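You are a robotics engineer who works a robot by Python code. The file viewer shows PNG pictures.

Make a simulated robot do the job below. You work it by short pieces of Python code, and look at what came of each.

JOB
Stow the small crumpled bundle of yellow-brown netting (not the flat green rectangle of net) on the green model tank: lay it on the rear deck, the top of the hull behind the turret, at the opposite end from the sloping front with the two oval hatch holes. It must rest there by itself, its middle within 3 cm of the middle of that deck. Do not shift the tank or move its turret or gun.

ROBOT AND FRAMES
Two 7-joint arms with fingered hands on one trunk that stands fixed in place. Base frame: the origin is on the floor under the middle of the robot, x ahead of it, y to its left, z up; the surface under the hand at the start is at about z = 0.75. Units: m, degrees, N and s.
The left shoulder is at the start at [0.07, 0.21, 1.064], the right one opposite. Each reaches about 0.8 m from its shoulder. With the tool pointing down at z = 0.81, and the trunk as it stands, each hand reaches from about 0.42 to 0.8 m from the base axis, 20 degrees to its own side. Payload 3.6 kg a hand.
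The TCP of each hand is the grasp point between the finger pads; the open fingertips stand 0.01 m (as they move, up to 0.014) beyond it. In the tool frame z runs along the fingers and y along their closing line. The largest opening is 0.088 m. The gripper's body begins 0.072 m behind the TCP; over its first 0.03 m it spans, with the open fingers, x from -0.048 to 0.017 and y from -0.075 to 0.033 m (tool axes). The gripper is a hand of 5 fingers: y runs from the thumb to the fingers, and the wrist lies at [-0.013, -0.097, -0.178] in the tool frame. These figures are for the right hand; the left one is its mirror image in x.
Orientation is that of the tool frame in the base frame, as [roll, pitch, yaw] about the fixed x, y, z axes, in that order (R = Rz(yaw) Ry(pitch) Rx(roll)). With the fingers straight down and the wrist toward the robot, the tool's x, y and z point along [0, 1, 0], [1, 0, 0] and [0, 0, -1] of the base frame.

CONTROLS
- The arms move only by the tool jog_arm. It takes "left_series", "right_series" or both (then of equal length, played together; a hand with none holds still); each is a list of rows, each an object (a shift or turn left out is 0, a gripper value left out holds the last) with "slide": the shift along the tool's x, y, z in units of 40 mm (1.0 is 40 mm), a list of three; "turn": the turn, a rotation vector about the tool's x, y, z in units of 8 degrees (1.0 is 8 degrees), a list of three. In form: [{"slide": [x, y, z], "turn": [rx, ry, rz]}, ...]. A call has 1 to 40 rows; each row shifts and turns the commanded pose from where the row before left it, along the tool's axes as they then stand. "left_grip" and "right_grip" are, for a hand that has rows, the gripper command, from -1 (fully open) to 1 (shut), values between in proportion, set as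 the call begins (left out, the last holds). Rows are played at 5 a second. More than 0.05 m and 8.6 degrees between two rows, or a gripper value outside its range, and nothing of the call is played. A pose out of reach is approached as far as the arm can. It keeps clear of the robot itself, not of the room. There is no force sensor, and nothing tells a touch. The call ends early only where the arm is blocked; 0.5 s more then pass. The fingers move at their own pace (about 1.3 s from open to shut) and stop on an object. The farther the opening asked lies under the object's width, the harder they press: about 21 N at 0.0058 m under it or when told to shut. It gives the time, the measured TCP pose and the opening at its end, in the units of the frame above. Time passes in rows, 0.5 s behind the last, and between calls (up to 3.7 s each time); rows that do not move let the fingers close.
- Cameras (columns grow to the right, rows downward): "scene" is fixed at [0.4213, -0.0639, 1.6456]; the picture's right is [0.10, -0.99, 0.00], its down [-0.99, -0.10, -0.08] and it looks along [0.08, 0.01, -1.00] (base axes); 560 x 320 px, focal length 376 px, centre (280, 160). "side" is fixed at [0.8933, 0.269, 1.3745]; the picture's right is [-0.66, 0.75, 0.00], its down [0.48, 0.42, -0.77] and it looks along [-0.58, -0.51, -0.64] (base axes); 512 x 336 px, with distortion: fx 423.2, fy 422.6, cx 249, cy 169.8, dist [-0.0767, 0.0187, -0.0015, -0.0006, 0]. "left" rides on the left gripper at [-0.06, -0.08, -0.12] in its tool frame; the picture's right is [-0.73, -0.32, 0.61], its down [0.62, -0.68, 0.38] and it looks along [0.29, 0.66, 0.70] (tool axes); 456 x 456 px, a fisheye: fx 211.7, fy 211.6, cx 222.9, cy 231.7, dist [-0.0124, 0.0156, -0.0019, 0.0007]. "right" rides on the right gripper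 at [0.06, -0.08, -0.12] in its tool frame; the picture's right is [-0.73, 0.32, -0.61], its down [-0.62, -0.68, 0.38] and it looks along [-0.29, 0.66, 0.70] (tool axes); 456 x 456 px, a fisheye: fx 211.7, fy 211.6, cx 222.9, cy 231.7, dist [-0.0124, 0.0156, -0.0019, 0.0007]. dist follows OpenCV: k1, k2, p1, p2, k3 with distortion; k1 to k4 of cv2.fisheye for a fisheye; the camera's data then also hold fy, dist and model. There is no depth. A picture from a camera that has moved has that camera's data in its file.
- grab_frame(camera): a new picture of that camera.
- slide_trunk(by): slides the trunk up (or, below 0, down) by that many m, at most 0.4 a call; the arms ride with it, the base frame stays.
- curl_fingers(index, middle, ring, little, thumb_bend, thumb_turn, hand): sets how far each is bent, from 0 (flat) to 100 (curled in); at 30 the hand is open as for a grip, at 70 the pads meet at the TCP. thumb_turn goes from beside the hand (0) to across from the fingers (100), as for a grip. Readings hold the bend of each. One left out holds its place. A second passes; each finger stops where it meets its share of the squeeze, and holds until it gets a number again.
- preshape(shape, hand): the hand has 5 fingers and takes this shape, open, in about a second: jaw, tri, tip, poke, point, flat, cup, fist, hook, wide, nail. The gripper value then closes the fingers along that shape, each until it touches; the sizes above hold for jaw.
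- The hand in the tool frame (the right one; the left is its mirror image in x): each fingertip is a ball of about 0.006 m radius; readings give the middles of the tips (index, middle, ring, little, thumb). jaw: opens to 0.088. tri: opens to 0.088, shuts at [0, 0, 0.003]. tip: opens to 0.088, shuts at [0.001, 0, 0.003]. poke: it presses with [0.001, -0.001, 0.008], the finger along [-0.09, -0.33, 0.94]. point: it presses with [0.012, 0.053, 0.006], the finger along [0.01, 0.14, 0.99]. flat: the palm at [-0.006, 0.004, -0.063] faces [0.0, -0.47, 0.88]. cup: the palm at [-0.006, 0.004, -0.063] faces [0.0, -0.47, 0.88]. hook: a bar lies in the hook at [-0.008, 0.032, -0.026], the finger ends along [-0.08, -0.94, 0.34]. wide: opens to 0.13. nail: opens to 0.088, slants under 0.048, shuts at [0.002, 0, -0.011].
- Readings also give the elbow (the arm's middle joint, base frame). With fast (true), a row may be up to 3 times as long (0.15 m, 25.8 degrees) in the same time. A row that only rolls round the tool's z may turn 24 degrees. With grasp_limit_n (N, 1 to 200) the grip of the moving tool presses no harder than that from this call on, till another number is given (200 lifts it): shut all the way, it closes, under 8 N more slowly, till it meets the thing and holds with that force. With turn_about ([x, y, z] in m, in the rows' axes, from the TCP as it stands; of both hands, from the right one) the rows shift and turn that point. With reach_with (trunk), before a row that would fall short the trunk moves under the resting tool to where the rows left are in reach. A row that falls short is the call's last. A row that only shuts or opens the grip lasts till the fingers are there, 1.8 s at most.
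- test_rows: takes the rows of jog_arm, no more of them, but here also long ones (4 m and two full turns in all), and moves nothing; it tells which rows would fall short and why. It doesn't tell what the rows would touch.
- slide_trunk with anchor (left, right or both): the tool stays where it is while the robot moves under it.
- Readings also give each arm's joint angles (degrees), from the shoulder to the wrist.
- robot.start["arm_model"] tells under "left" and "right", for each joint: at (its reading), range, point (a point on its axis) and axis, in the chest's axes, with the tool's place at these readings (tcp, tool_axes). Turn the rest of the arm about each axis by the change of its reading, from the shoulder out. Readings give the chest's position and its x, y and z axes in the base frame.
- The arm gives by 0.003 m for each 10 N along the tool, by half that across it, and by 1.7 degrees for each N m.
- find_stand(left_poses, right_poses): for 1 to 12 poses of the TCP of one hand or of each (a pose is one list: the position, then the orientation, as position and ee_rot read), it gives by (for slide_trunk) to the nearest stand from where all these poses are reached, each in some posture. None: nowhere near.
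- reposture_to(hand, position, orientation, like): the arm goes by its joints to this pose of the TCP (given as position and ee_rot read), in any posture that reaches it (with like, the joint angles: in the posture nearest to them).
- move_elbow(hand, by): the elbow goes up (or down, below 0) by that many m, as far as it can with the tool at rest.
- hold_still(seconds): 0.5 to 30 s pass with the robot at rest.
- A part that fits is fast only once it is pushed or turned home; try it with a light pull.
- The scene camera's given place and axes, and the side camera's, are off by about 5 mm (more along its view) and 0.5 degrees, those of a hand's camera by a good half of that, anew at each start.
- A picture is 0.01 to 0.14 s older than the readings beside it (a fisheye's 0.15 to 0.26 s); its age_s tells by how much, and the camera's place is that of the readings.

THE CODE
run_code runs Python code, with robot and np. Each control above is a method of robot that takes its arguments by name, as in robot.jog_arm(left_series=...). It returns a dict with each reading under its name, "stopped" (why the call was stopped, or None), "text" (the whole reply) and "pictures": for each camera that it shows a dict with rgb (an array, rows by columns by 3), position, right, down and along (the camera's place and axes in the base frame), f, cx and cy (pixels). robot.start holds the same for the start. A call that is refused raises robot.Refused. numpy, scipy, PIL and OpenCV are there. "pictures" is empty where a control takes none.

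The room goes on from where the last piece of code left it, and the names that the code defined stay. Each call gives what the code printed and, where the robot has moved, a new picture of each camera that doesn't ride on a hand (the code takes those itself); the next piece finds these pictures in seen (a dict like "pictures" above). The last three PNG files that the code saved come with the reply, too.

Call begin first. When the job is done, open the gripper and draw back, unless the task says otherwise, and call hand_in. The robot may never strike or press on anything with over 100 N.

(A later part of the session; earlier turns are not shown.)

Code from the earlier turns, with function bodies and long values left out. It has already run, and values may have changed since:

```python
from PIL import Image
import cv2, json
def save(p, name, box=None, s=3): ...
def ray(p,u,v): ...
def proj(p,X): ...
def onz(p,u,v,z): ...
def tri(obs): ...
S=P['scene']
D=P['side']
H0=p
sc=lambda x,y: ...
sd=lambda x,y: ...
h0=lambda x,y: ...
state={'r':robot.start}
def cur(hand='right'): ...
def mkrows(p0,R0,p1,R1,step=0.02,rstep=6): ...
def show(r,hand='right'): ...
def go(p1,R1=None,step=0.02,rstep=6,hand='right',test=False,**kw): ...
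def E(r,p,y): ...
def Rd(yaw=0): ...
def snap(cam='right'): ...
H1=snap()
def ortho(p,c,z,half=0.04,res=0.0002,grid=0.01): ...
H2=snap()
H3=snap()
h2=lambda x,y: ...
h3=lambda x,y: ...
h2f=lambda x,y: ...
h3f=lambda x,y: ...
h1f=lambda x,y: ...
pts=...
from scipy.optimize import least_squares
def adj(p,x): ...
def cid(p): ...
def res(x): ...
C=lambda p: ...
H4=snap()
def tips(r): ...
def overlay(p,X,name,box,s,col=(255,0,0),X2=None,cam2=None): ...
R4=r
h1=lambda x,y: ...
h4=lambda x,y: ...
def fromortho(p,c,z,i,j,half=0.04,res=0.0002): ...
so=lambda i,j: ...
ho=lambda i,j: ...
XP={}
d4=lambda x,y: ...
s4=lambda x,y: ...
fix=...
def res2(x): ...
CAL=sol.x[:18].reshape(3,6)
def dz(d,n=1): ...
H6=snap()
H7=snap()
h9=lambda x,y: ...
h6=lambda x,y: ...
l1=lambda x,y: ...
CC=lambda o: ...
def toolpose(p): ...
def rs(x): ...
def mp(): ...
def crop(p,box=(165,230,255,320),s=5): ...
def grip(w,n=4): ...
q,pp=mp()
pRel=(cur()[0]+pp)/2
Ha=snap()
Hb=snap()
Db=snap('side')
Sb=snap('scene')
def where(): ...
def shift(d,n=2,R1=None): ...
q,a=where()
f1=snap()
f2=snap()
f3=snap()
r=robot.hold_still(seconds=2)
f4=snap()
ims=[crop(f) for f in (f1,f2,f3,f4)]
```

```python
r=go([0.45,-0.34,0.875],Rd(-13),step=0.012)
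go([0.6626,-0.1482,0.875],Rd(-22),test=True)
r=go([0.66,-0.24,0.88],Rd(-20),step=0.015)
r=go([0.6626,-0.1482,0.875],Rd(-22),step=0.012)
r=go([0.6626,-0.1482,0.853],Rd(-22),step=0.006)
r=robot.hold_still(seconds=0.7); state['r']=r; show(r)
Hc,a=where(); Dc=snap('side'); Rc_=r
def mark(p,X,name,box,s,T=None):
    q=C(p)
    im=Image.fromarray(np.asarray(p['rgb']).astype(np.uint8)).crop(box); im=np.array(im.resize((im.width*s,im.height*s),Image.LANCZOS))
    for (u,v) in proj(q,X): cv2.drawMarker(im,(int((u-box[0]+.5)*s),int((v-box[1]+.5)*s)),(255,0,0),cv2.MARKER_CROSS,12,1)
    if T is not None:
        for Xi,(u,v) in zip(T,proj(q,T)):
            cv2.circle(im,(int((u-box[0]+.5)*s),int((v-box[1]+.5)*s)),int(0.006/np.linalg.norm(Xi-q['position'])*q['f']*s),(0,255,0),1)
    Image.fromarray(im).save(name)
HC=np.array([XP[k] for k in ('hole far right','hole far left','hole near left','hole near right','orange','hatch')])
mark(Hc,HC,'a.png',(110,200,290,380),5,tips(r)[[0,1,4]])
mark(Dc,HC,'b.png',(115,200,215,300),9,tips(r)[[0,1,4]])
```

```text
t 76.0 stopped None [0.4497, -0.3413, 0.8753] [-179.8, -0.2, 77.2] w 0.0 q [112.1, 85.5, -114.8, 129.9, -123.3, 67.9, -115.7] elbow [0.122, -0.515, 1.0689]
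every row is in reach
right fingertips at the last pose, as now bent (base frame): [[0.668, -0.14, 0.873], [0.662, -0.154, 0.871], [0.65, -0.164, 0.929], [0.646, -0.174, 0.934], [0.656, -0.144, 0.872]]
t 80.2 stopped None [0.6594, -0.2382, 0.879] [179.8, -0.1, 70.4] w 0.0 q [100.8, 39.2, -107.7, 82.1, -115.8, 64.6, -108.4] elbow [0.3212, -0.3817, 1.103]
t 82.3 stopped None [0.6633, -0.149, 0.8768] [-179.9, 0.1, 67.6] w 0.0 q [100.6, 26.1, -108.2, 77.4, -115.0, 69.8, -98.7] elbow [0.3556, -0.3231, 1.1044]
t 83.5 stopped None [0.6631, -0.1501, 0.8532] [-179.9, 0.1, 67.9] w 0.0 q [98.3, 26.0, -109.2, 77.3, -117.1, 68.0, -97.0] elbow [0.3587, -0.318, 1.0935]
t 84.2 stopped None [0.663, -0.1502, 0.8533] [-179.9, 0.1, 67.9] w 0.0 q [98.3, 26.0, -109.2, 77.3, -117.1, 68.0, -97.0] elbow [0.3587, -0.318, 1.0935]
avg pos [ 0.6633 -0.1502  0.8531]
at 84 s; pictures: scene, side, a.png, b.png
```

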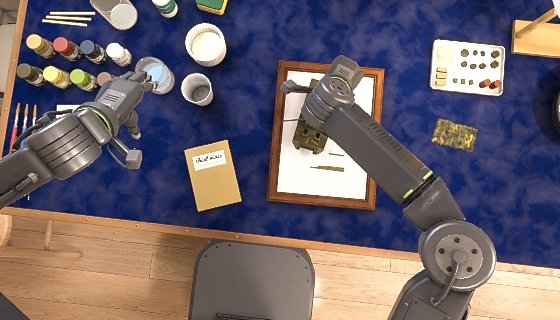

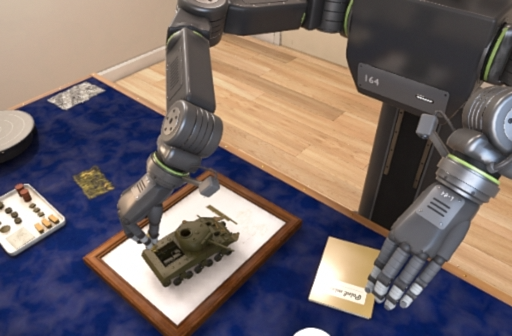

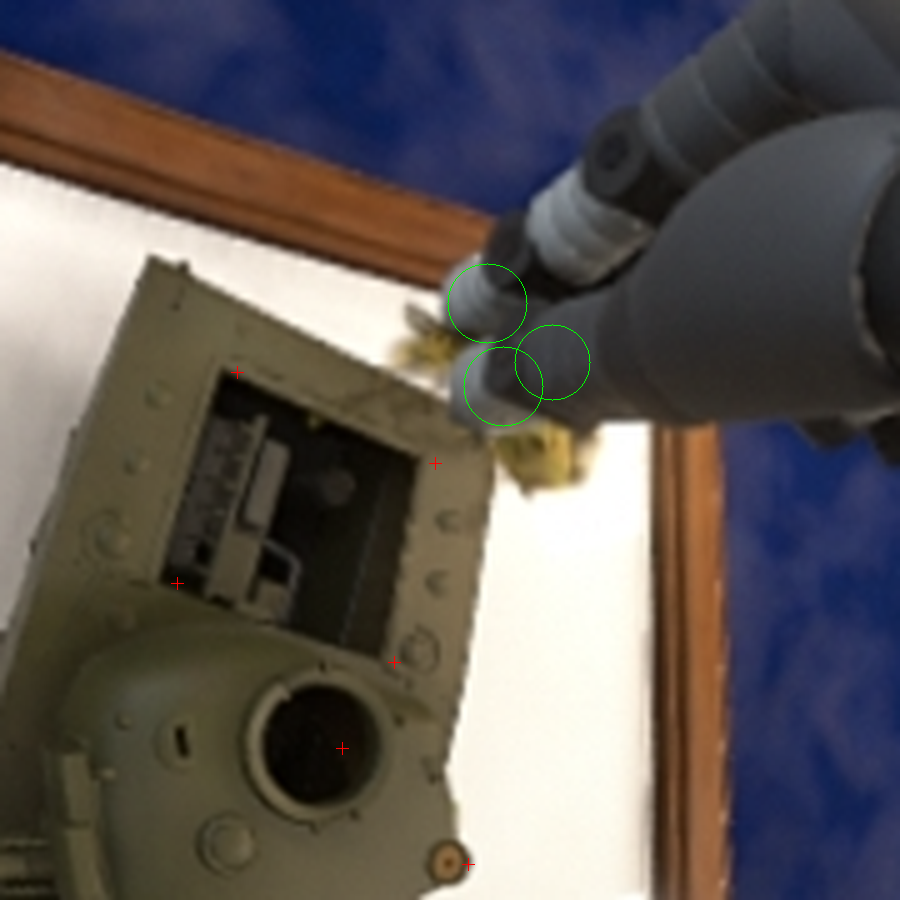

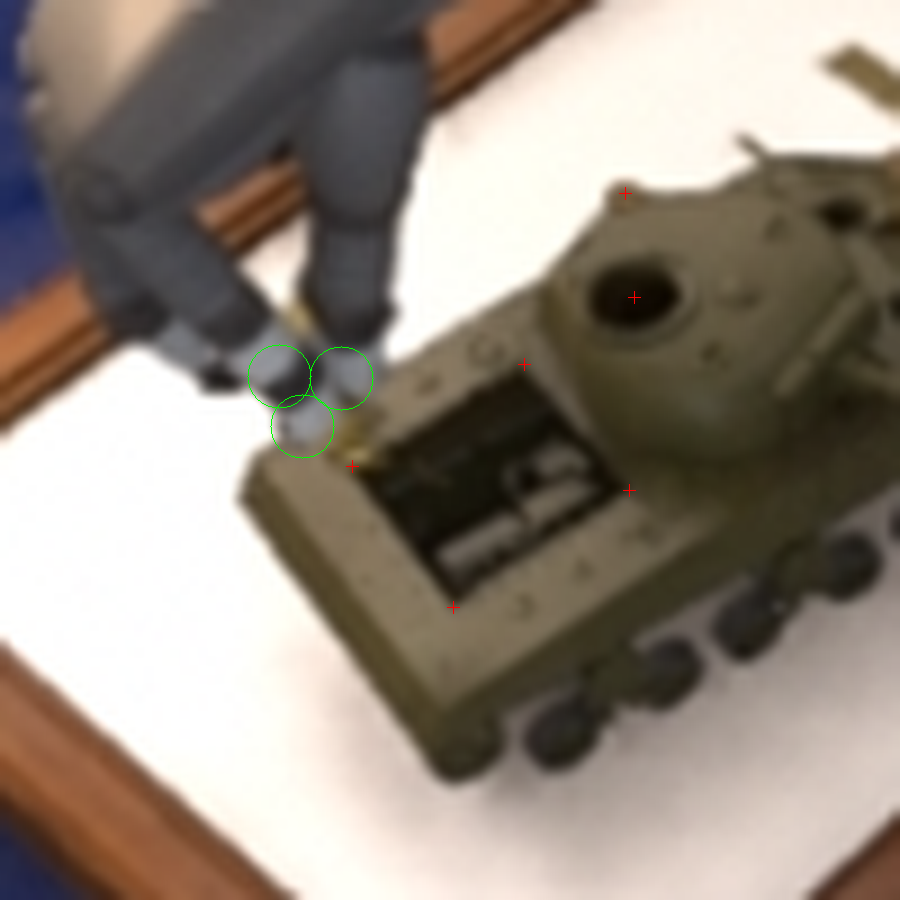

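```python
hc=lambda x,y:(Hc,110+(x+.5)/5-.5,200+(y+.5)/5-.5)
dc=lambda x,y:(Dc,115+(x+.5)/9-.5,200+(y+.5)/9-.5)
pts['hole far right']+=[hc(419,459)]
pts['hole far left']+=[hc(220,369),dc(453,603)]
pts['hole near left']+=[hc(159,584),dc(627,487)]
pts['hole near right']+=[hc(381,668),dc(524,365)]
pts['orange']+=[hc(447,862),dc(622,194)]
pts['hatch']+=[hc(320,745),dc(633,295)]
pts['cap R']=[hc(417,652),h2(512,655),h3(418,634),dc(487,350)]
pts['cap L']=[hc(107,540),h2(287,385),h3(340,287)]
pts['deck FL']=[hc(152,257),dc(442,712),h3(611,236)]
keys=list(pts)
X0=np.array([tri(pts[k])[0] for k in keys])
Tc=a+cur()[1].apply(np.array(Rc_['right_fingertips']))
frs=[H0,H1,H2,H3,H4,Hc]
def fid(p):
    for i,f in enumerate(frs):
        if f is p: return i
iw=[keys.index(k) for k in ('white far right','white far left','white near right','yellow mark a','yellow mark b')]
fix2=[(h4(505,268),0,4),(h4(577,322),1,4),(h4(380,640),4,4),(hc(480,298),0,5),(hc(492,385),4,5)]
tl={4:np.array(R4['right_fingertips']),5:np.array(Rc_['right_fingertips'])}
def res3(x):
    c=x[:18].reshape(3,6); fp=x[18:54].reshape(6,6); X=x[54:].reshape(-1,3); out=[]
    cache={}
    def cam(p):
        if id(p) not in cache:
            q=adj(p,c[cid(p)])
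            if cid(p)==2: q=adj(q,fp[fid(p)])
            cache[id(p)]=q
        return cache[id(p)]
    for k,Xi in zip(keys,X):
        for p,u,v in pts[k]: out+=list((proj(cam(p),Xi)[0]-[u,v])/0.4)
    for (p,u,v),i,j in fix2:
        pp,RR=toolpose(p); out+=list((proj(adj(p,c[2]),pp+RR.apply(tl[j][i]))[0]-[u,v])/1.5)
    for (p,u,v),Xi in fix[3:]+[(dc(303,422),Tc[0]),(dc(352,375),Tc[4])]:
        out+=list((proj(cam(p),Xi)[0]-[u,v])/0.6)
    sg=np.array([[.004,.004,.007,.007,.007,.007]]*2+[[.002,.002,.003,.004,.004,.004]])
    return np.r_[out,(X[iw,2]-X[iw,2].mean())/0.0003,(c/sg).ravel(),(fp/np.array([.001]*3+[.003]*3)).ravel()]
sol=least_squares(res3,np.r_[CAL.ravel(),np.zeros(36),X0.ravel()],loss='soft_l1',x_scale=0.001,max_nfev=40)
CAL=sol.x[:18].reshape(3,6); FP=sol.x[18:54].reshape(6,6); print(CAL.round(4),'\n',FP.round(4), np.sqrt(np.mean(sol.fun**2)))
for k,Xi in zip(keys,sol.x[54:].reshape(-1,3)): print(k,Xi.round(4)); XP[k]=Xi
HC=np.array([XP[k] for k in ('hole far right','hole far left','hole near left','hole near right','orange','hatch')])
Image.fromarray(ortho(adj(C(Hc),FP[5]),(0.645,-0.137),0.8115,half=0.05,res=0.000125)).save('a.png')
```

```text
[[ 0.0016 -0.0001  0.0038 -0.0027 -0.0048 -0.0004]
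 [ 0.0022 -0.0035  0.0045 -0.0025 -0.0038  0.0071]
 [ 0.0023  0.0018 -0.0008 -0.0067 -0.0002  0.0031]] 
 [[ 0.0013 -0.0002 -0.0014  0.0004 -0.0001  0.0008]
 [ 0.0002  0.0002  0.0007 -0.0016  0.0005  0.0006]
 [-0.0004 -0.0003  0.0003  0.0005 -0.0011  0.0019]
 [-0.0002  0.0004 -0.0007 -0.0003  0.0003 -0.0023]
 [ 0.0005  0.0004 -0.0003 -0.0008  0.0007 -0.0001]
 [ 0.0007  0.0003  0.0006 -0.0008  0.0011  0.0001]] 0.6657447339519065
hole far right [ 0.6529 -0.1586  0.8101]
hole far left [ 0.661  -0.1197  0.8094]
hole near left [ 0.6236 -0.1125  0.8143]
hole near right [ 0.6157 -0.1511  0.8139]
orange [ 0.5844 -0.1536  0.8336]
hatch [ 0.6021 -0.1316  0.8352]
white far right [ 0.7078 -0.2534  0.7639]
white far left [ 0.704  -0.05    0.7637]
white near right [ 0.4202 -0.259   0.7638]
frame far right [ 0.7308 -0.2765  0.7688]
frame near right [ 0.3973 -0.2834  0.7656]
yellow mark a [ 0.6273 -0.1932  0.7638]
yellow mark b [ 0.6174 -0.1933  0.7636]
gun tip [ 0.5713 -0.05    0.8244]
speckA [ 0.4058 -0.3228  0.7545]
speckC [ 0.4181 -0.3399  0.7529]
b left [ 0.4337 -0.3263  0.7537]
b right [ 0.4316 -0.3684  0.7616]
b dark [ 0.4248 -0.3478  0.7605]
cap R [ 0.6179 -0.1579  0.8142]
cap L [ 0.6287 -0.1038  0.8134]
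deck FL [ 0.677  -0.1049  0.8074]
at 84 s; pictures: a.png
```

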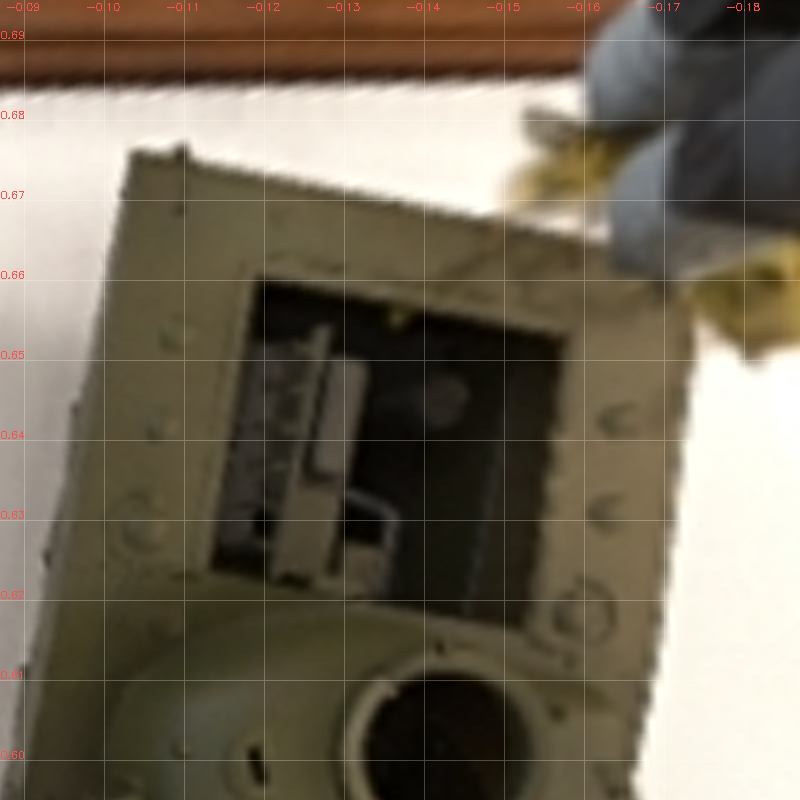

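```python
r=shift(np.array([0.664,-0.1484,0.829])-a,6)
r=robot.hold_still(seconds=0.7); state['r']=r; show(r)
Hd,a=where(); Dd=snap('side')
mark(Hd,HC,'a.png',(130,210,270,350),7,(a+cur()[1].apply(np.array(r['right_fingertips'])))[[0,1,4]])
mark(Dd,HC,'b.png',(125,215,205,295),11,(a+cur()[1].apply(np.array(r['right_fingertips'])))[[0,1,4]])
Image.fromarray(ortho(C(Hd),(0.645,-0.137),0.818,half=0.05,res=0.000125)).save('c.png')
```

```text
t 85.7 stopped None [0.6652, -0.1474, 0.8287] [-179.9, 0.1, 67.9] w 0.0 q [95.8, 24.9, -110.0, 75.8, -118.9, 66.1, -95.6] elbow [0.3577, -0.3145, 1.083]
t 86.4 stopped None [0.6651, -0.1475, 0.8285] [-179.9, 0.1, 67.9] w 0.0 q [95.8, 24.9, -110.0, 75.8, -118.9, 66.1, -95.6] elbow [0.3577, -0.3145, 1.083]
avg pos [ 0.6653 -0.1466  0.828 ]
at 86 s; pictures: scene, side, a.png, b.png, c.png
```

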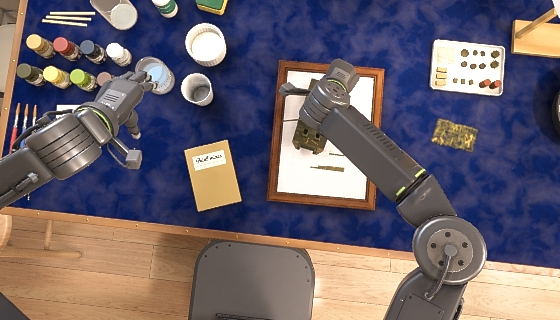

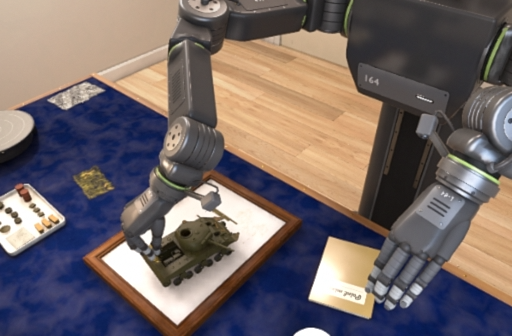

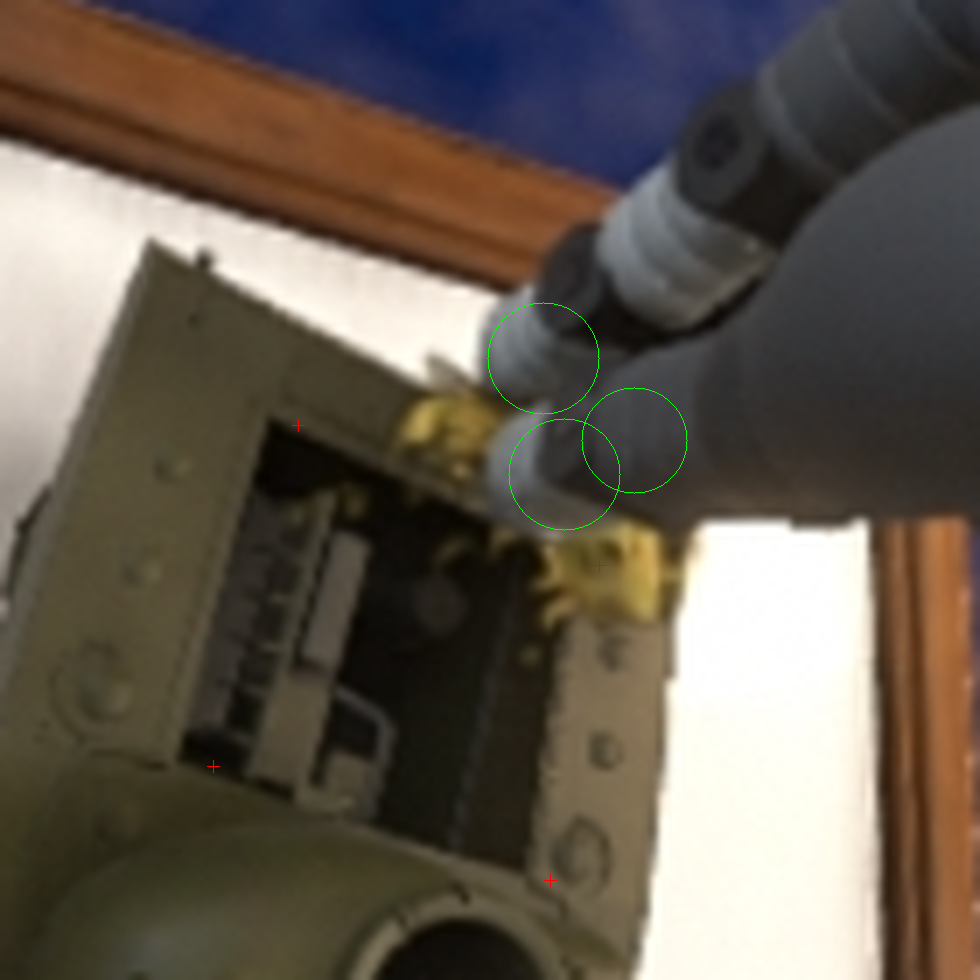

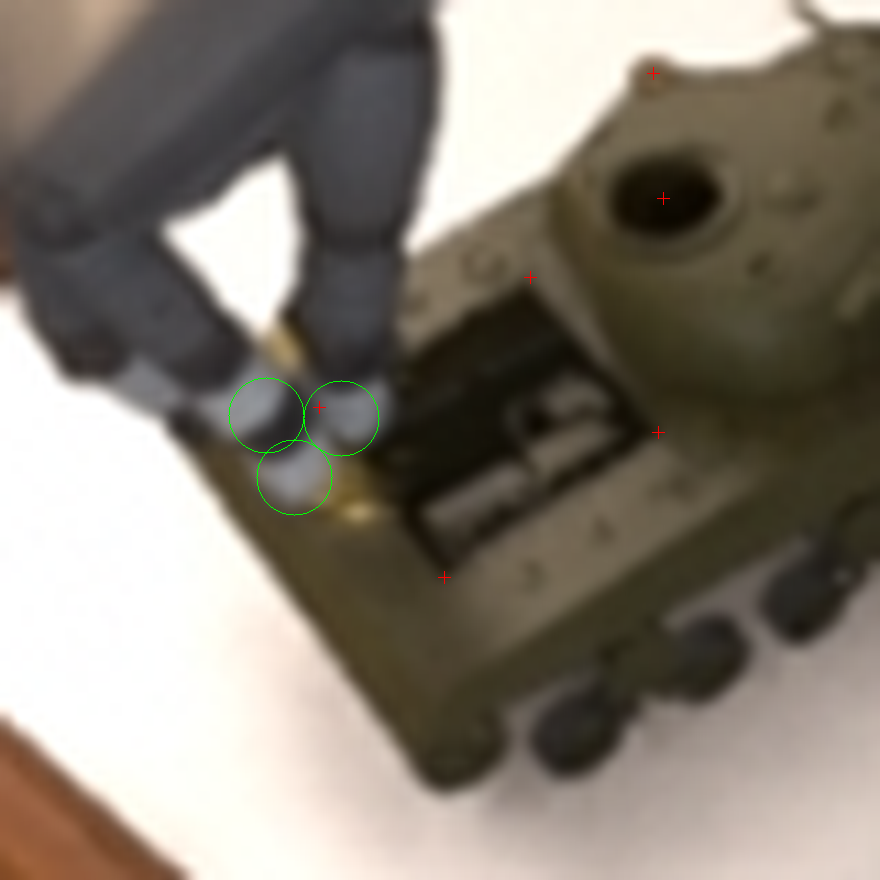

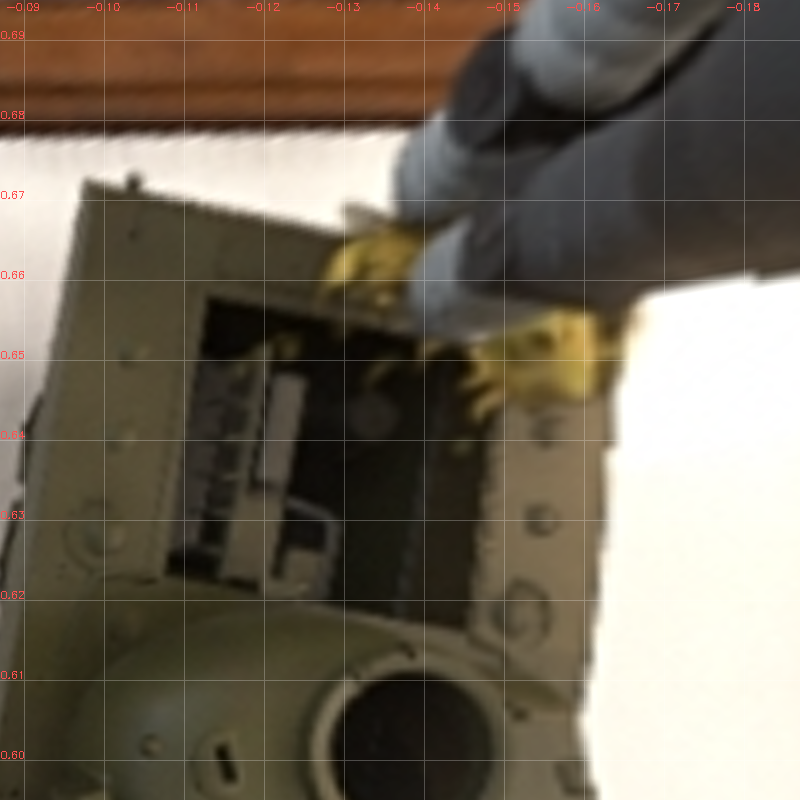

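```python
r=shift(np.array([0.002,-0.0035,-0.001]),2)
r=robot.hold_still(seconds=0.5); state['r']=r
q,a=where()
r=dz(0.8228-a[2],3)
r=robot.hold_still(seconds=0.5); state['r']=r; show(r)
He,a=where(); De=snap('side')
save(He,'a.png',(130,210,270,350),7)
mark(De,HC,'b.png',(125,215,205,295),11,(a+cur()[1].apply(np.array(r['right_fingertips'])))[[0,1,4]])
Image.fromarray(ortho(C(He),(0.645,-0.137),0.812,half=0.05,res=0.000125)).save('c.png')
```

```text
t 87.2 stopped None [0.6653, -0.1506, 0.8268] [-179.9, 0.1, 67.9] w 0.0 q [95.6, 25.2, -110.1, 75.7, -119.0, 65.8, -95.8] elbow [0.3587, -0.3173, 1.0811]
avg pos [ 0.6654 -0.1504  0.8265]
t 88.8 stopped None [0.6658, -0.1495, 0.8239] [-179.9, 0.1, 67.9] w 0.0 q [95.3, 25.1, -110.2, 75.5, -119.2, 65.5, -95.7] elbow [0.3575, -0.3134, 1.0795]
[0.0076, 0.0018, 0.0034] [-0.0074, 0.0019, 0.0056] [-0.0004, -0.0079, 0.004]
t 89.3 stopped None [0.6658, -0.1495, 0.8239] [-179.9, 0.1, 67.9] w 0.0 q [95.3, 25.1, -110.2, 75.5, -119.2, 65.5, -95.7] elbow [0.3575, -0.3134, 1.0795]
avg pos [ 0.6663 -0.1492  0.8234]
at 89 s; pictures: scene, side, a.png, b.png, c.png
```

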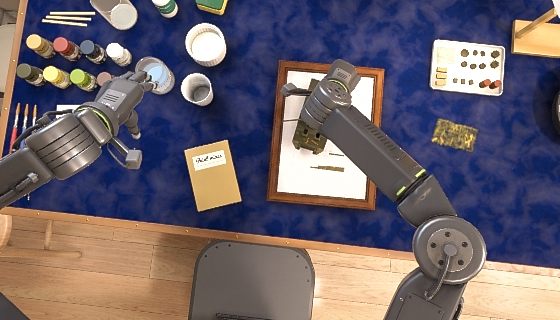

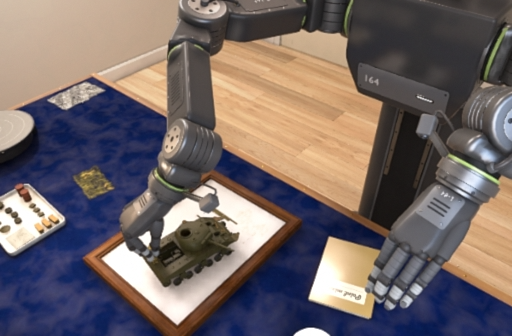

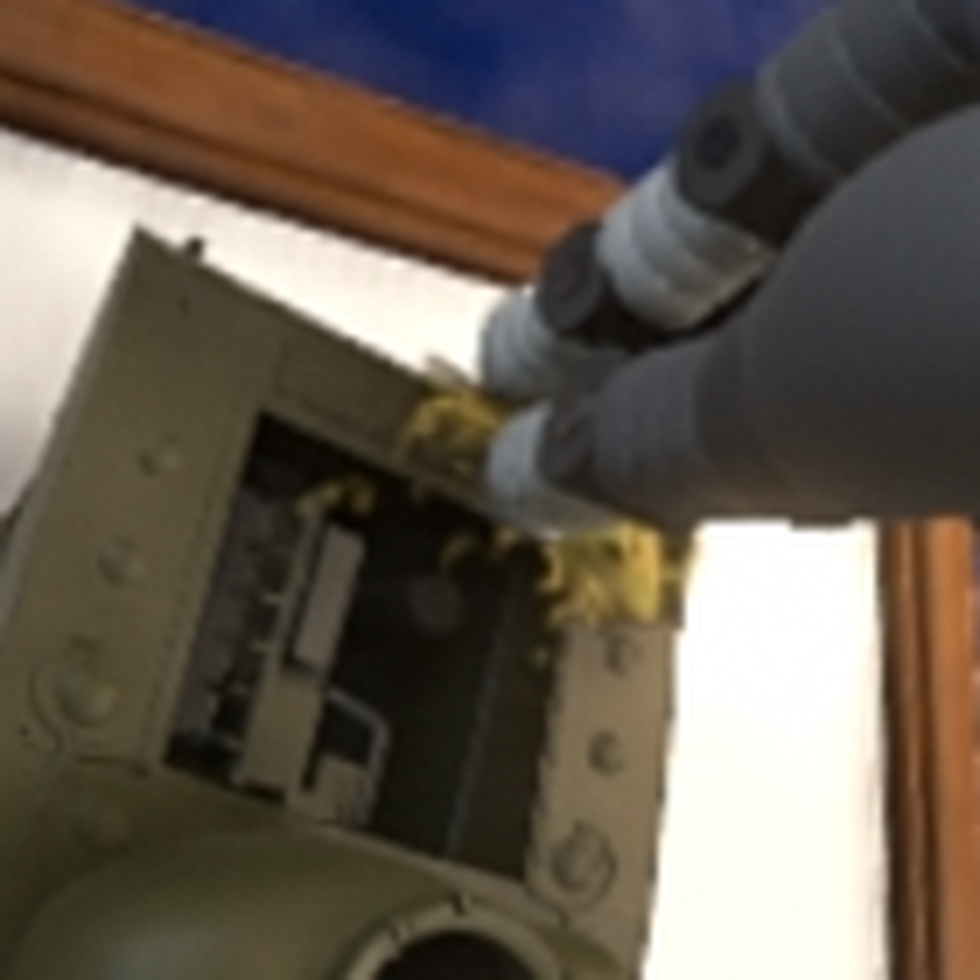

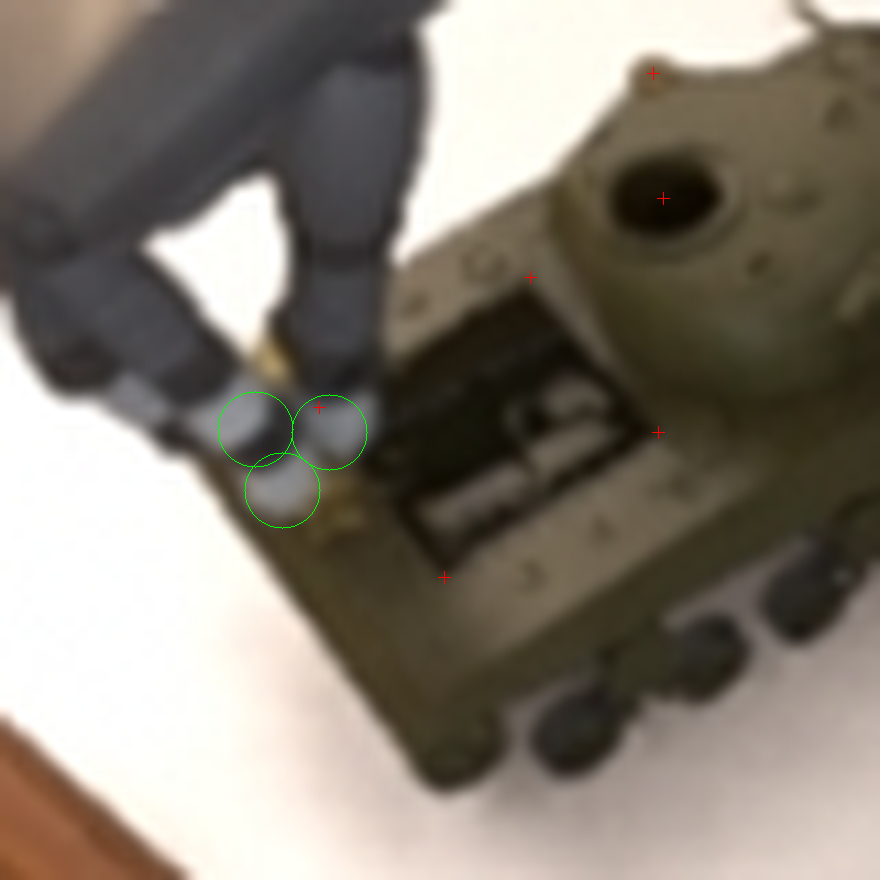

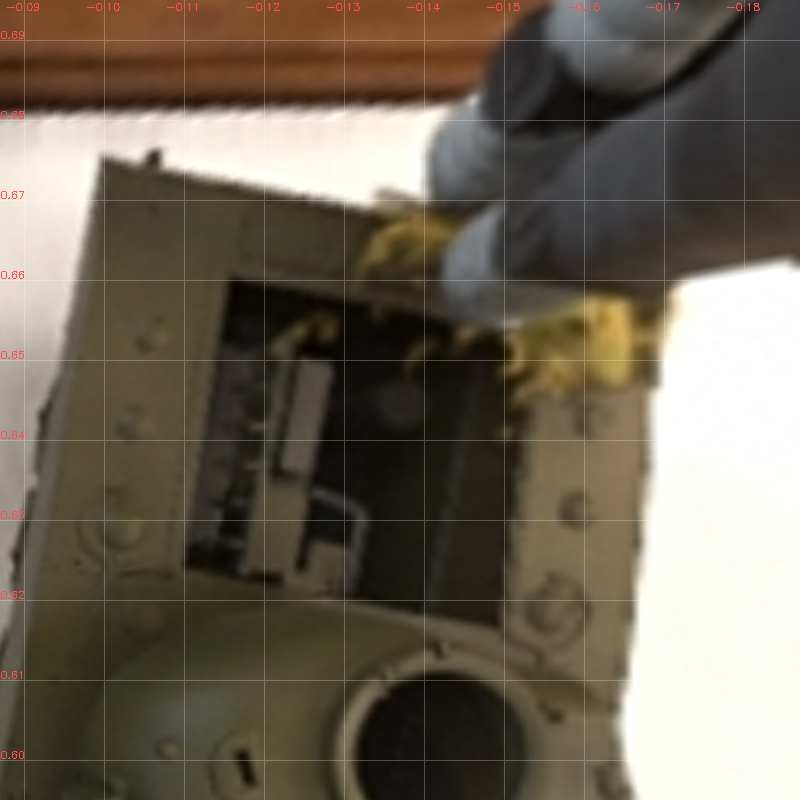

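```python
p0,R0=cur()
r=robot.jog_arm(right_series=[{'slide':(R0.inv().apply([0.0004,0.0013,0])/0.04).tolist()}]*2+[{'slide':(R0.inv().apply([0,0,-0.001])/0.04).tolist()}]+[{}]*3); state['r']=r; show(r)
f0,a=where()
frames=[f0]
r=grip(0.005); frames.append(snap())
r=grip(0.010); frames.append(snap())
r=grip(0.016); frames.append(snap())
ims=[crop(f,(150,225,260,335),5) for f in frames]
Image.fromarray(np.vstack([np.hstack(ims[:2]),np.hstack(ims[2:])])).save('a.png')
Df=snap('side'); mark(Df,HC,'b.png',(125,215,205,295),11)
```

```text
t 90.6 stopped None [0.6658, -0.1472, 0.8229] [-179.9, 0.1, 67.9] w 0.0 q [95.2, 24.6, -110.1, 75.0, -119.2, 65.6, -95.7] elbow [0.3616, -0.3117, 1.0812]
avg pos [ 0.6668 -0.1468  0.8231]
t 92.2 stopped None [0.6658, -0.1472, 0.823] [-179.9, 0.1, 67.9] w 0.0072 q [95.2, 24.6, -110.1, 75.0, -119.2, 65.6, -95.7] elbow [0.3616, -0.3117, 1.0812]
   [0.0068, 0.0081, 0.0039] [-0.0069, 0.0092, 0.0027] [0.0007, -0.0105, 0.0016]
t 93.2 stopped None [0.6658, -0.1472, 0.823] [-179.9, 0.1, 67.9] w 0.0083 q [95.2, 24.6, -110.1, 75.0, -119.2, 65.6, -95.7] elbow [0.3593, -0.312, 1.0784]
   [0.007, 0.0114, 0.004] [-0.0069, 0.0108, 0.0034] [0.0003, -0.0117, 0.0032]
t 94.6 stopped None [0.6658, -0.1472, 0.823] [-179.9, 0.1, 67.9] w 0.0134 q [95.2, 24.6, -110.1, 75.0, -119.2, 65.6, -95.7] elbow [0.3593, -0.312, 1.0784]
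   [0.0072, 0.014, 0.0038] [-0.007, 0.0142, 0.0034] [0.0, -0.0153, 0.0025]
at 95 s; pictures: scene, side, a.png, b.png
```

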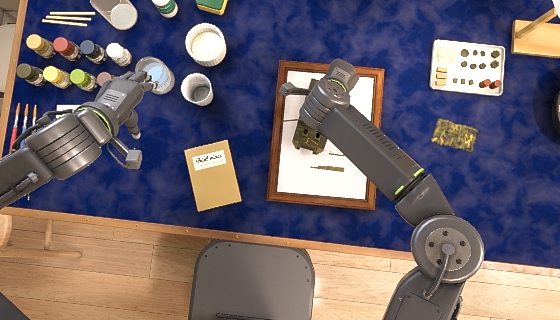

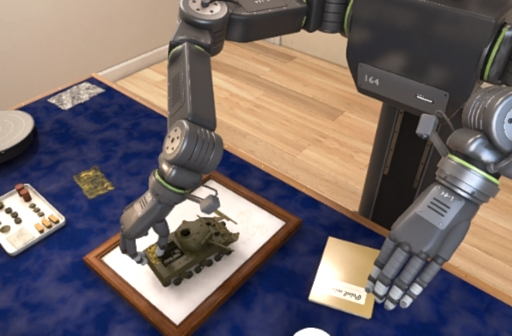

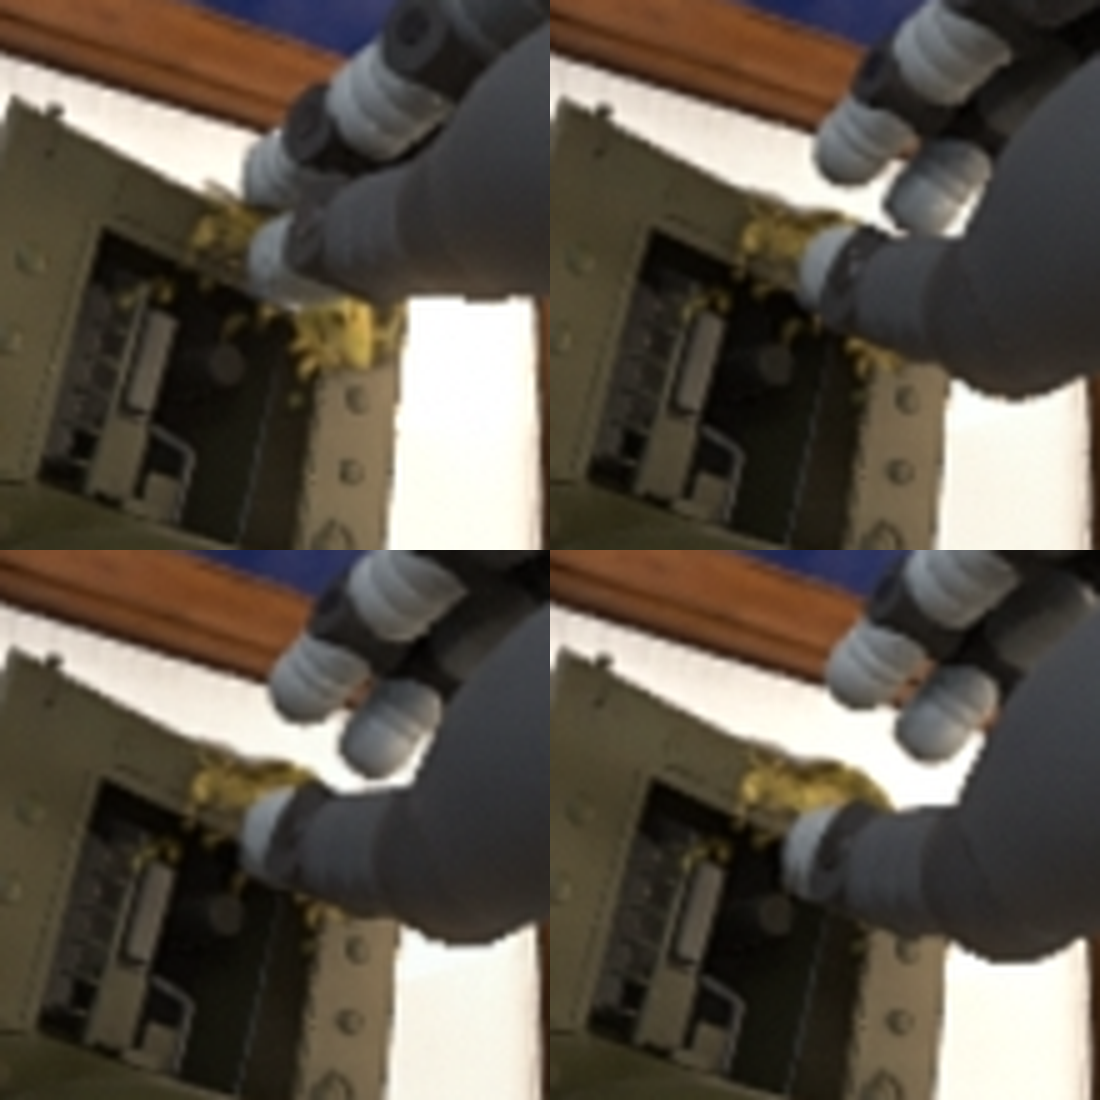

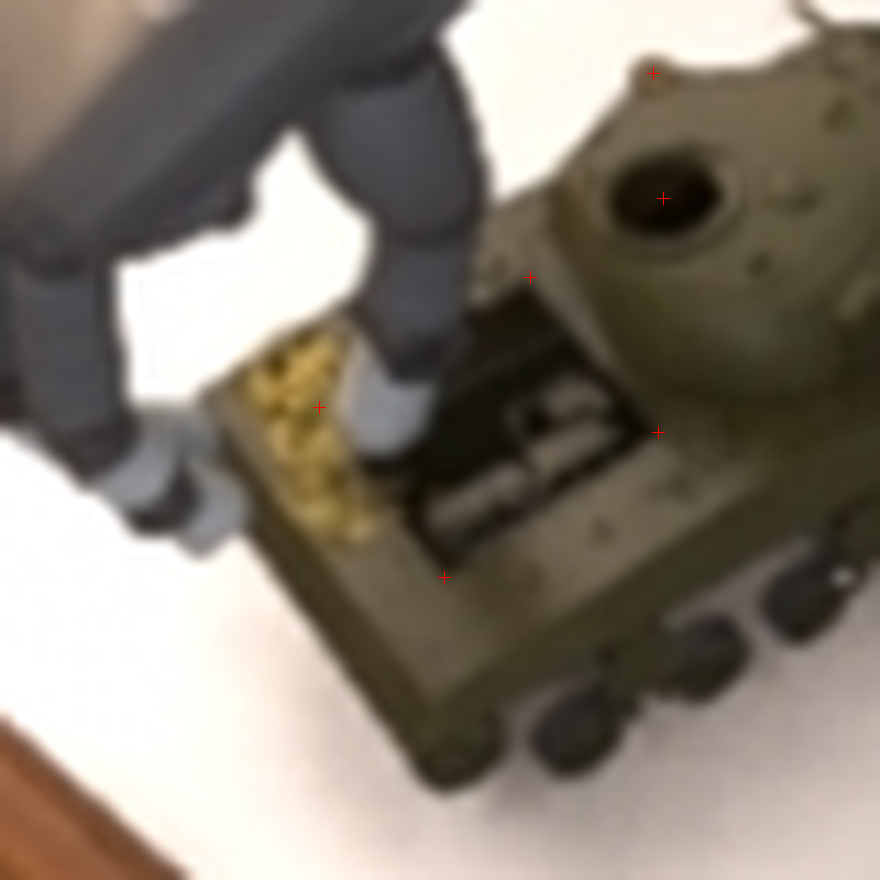

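```python
r=grip(0.022)
r=dz(0.02,6)
r=dz(0.03,4)
r=go([0.69,-0.20,0.875],Rd(-10),step=0.012)
r=robot.hold_still(seconds=2); state['r']=r
Hg=snap(); Dg=snap('side')
Image.fromarray(ortho(C(Hg),(0.645,-0.137),0.812,half=0.05,res=0.000125)).save('a.png')
mark(Dg,HC,'b.png',(125,215,205,295),11)
u,v=proj(Hg,[0.645,-0.137,0.81])[0]
save(Hg,'c.png',(int(u)-70,int(v)-70,int(u)+70,int(v)+70),6)
```

```text
t 96.0 stopped None [0.6658, -0.1472, 0.823] [-179.9, 0.1, 67.9] w 0.0191 q [95.2, 24.6, -110.1, 75.0, -119.2, 65.6, -95.7] elbow [0.3593, -0.312, 1.0784]
   [0.0074, 0.0168, 0.0043] [-0.0073, 0.0175, 0.0025] [0.0002, -0.0179, 0.0029]
t 97.7 stopped None [0.668, -0.1471, 0.8421] [-179.9, 0.1, 67.9] w 0.0191 q [96.9, 24.9, -109.3, 75.2, -117.7, 66.9, -97.2] elbow [0.3583, -0.3138, 1.0838]
[0.0074, 0.0168, 0.0043] [-0.0073, 0.0175, 0.0025] [0.0002, -0.0179, 0.0029]
t 99.2 stopped None [0.6677, -0.1477, 0.8723] [-179.9, 0.1, 67.9] w 0.0191 q [99.7, 25.6, -108.0, 76.2, -115.4, 69.3, -99.1] elbow [0.3592, -0.3184, 1.1017]
[0.0074, 0.0168, 0.0043] [-0.0073, 0.0175, 0.0025] [0.0002, -0.0179, 0.0029]
t 100.7 stopped None [0.6897, -0.2002, 0.8736] [179.5, -0.1, 80.0] w 0.0191 q [98.5, 32.3, -106.7, 72.3, -111.9, 57.9, -119.9] elbow [0.3435, -0.3514, 1.0947]
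at 103 s; pictures: scene, side, a.png, b.png, c.png
```

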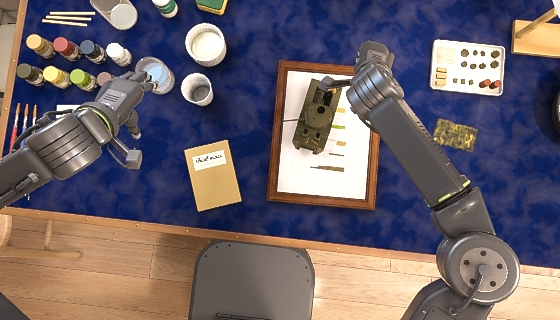

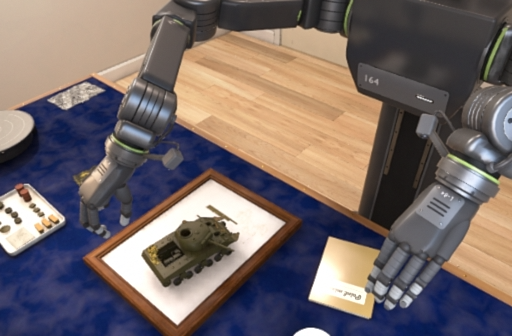

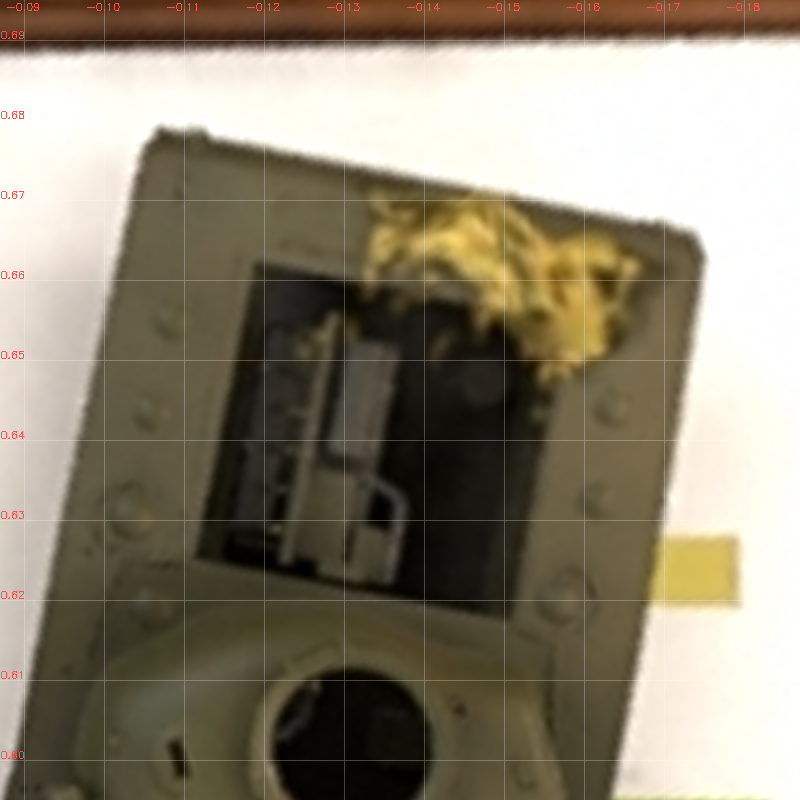

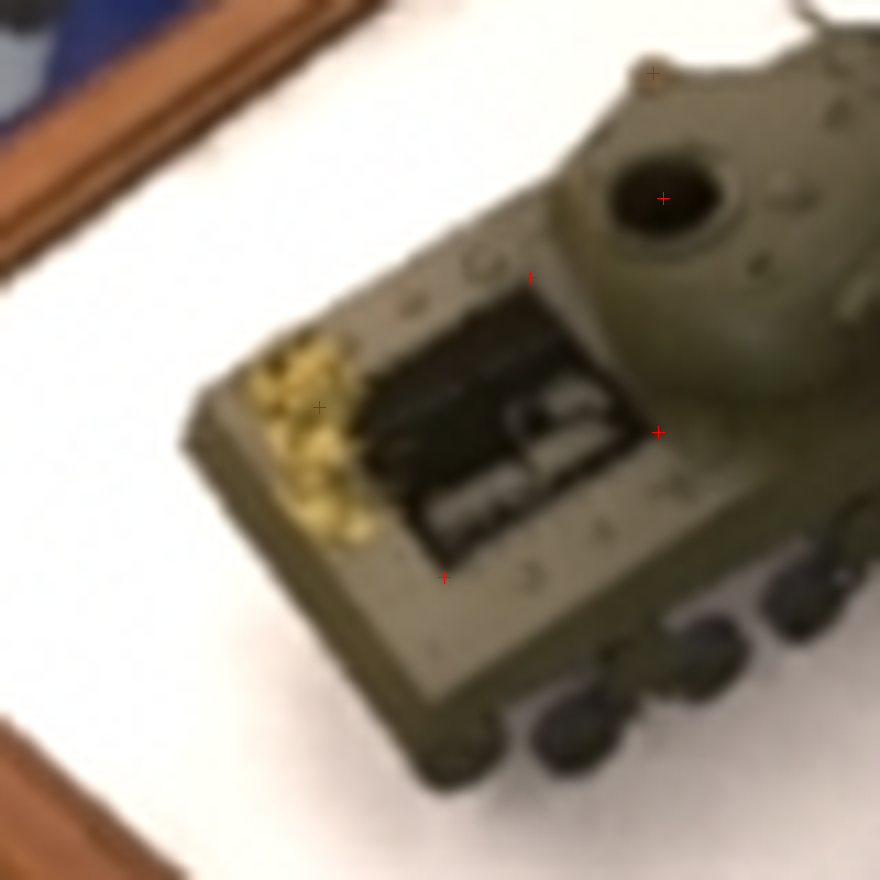

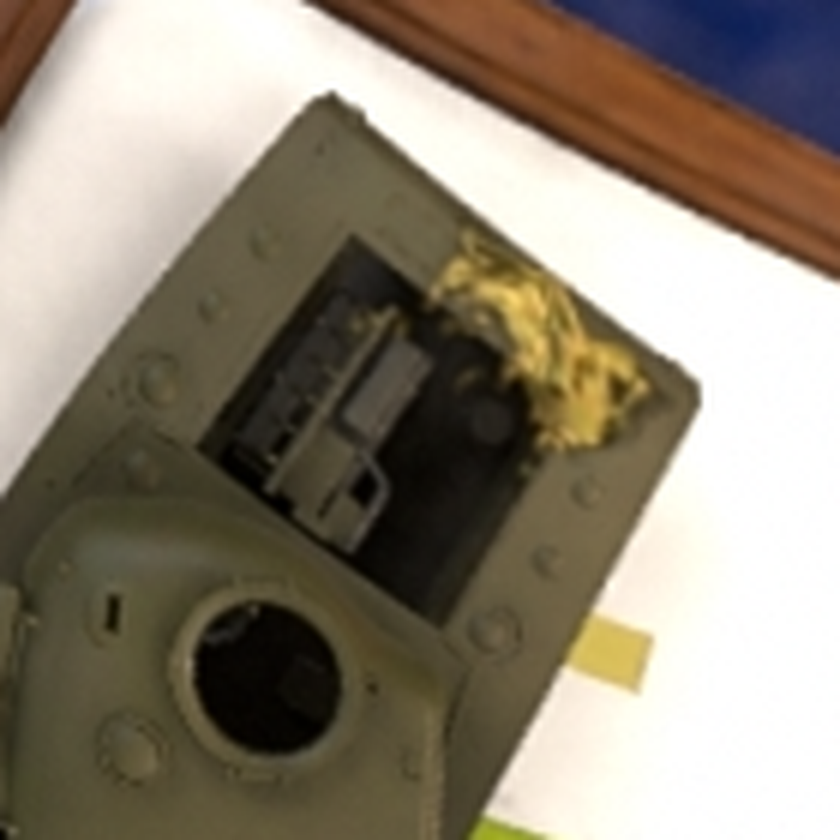

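```python
r=go([0.64,-0.29,0.92],Rd(-5),step=0.02)
r=go([0.50,-0.36,0.94],Rd(0),step=0.02,right_grip=-1)
Da=snap('side'); Sa=snap('scene')
r=robot.hold_still(seconds=10); state['r']=r; show(r)
Dz=snap('side'); Sz=snap('scene')
Image.fromarray(np.hstack([crop(f,(270,65,360,165),5) for f in (S,Sa,Sz)])).save('a.png')
Image.fromarray(np.hstack([crop(f,(135,205,250,295),4) for f in (D,Da,Dz)])).save('b.png')
Image.fromarray(np.abs(np.asarray(Sz['rgb']).astype(int)-np.asarray(S['rgb']).astype(int)).clip(0,127).astype(np.uint8)*2).resize((1120,640)).save('c.png')
def ycen(p,box):
    im=np.asarray(p['rgb']).astype(float)[box[1]:box[3],box[0]:box[2]]
    m=(im[...,0]>135)&(im[...,0]-im[...,2]>65)
    v,u=np.nonzero(m); return (C(p),u.mean()+box[0],v.mean()+box[1])
Xb=tri([ycen(Sz,(315,78,345,98)),ycen(Dz,(142,240,165,268))]); print('bundle',Xb)
ax=np.array([0.981,-0.196,0]); near=(XP['hole near left']+XP['hole near right'])/2; far=(XP['hole far left']+XP['hole far right'])/2+0.013*ax
mid=(near+far)/2; print('deck middle',mid.round(4),'distance',np.linalg.norm(Xb[0]-mid).round(4))
```

```text
t 104.5 stopped None [0.6409, -0.2924, 0.9228] [-179.6, -0.2, 85.1] w 0.0191 q [104.7, 50.8, -104.5, 85.1, -105.6, 59.7, -134.8] elbow [0.2819, -0.4283, 1.1103]
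t 106.9 stopped None [0.4995, -0.357, 0.9408] [179.8, 0.1, 90.2] w 0.0821 q [110.4, 80.8, -102.3, 115.2, -105.9, 65.4, -142.0] elbow [0.1438, -0.5095, 1.0858]
t 116.9 stopped None [0.4995, -0.3569, 0.9409] [179.8, 0.1, 90.2] w 0.0821 q [110.4, 80.8, -102.3, 115.2, -105.9, 65.4, -142.0] elbow [0.1438, -0.5095, 1.0858]
bundle (array([ 0.6597, -0.1522,  0.8132]), [0.0003, 0.0003])
deck middle [ 0.6447 -0.1367  0.8119] distance 0.0216
at 117 s; pictures: scene, side, a.png, b.png, c.png
```

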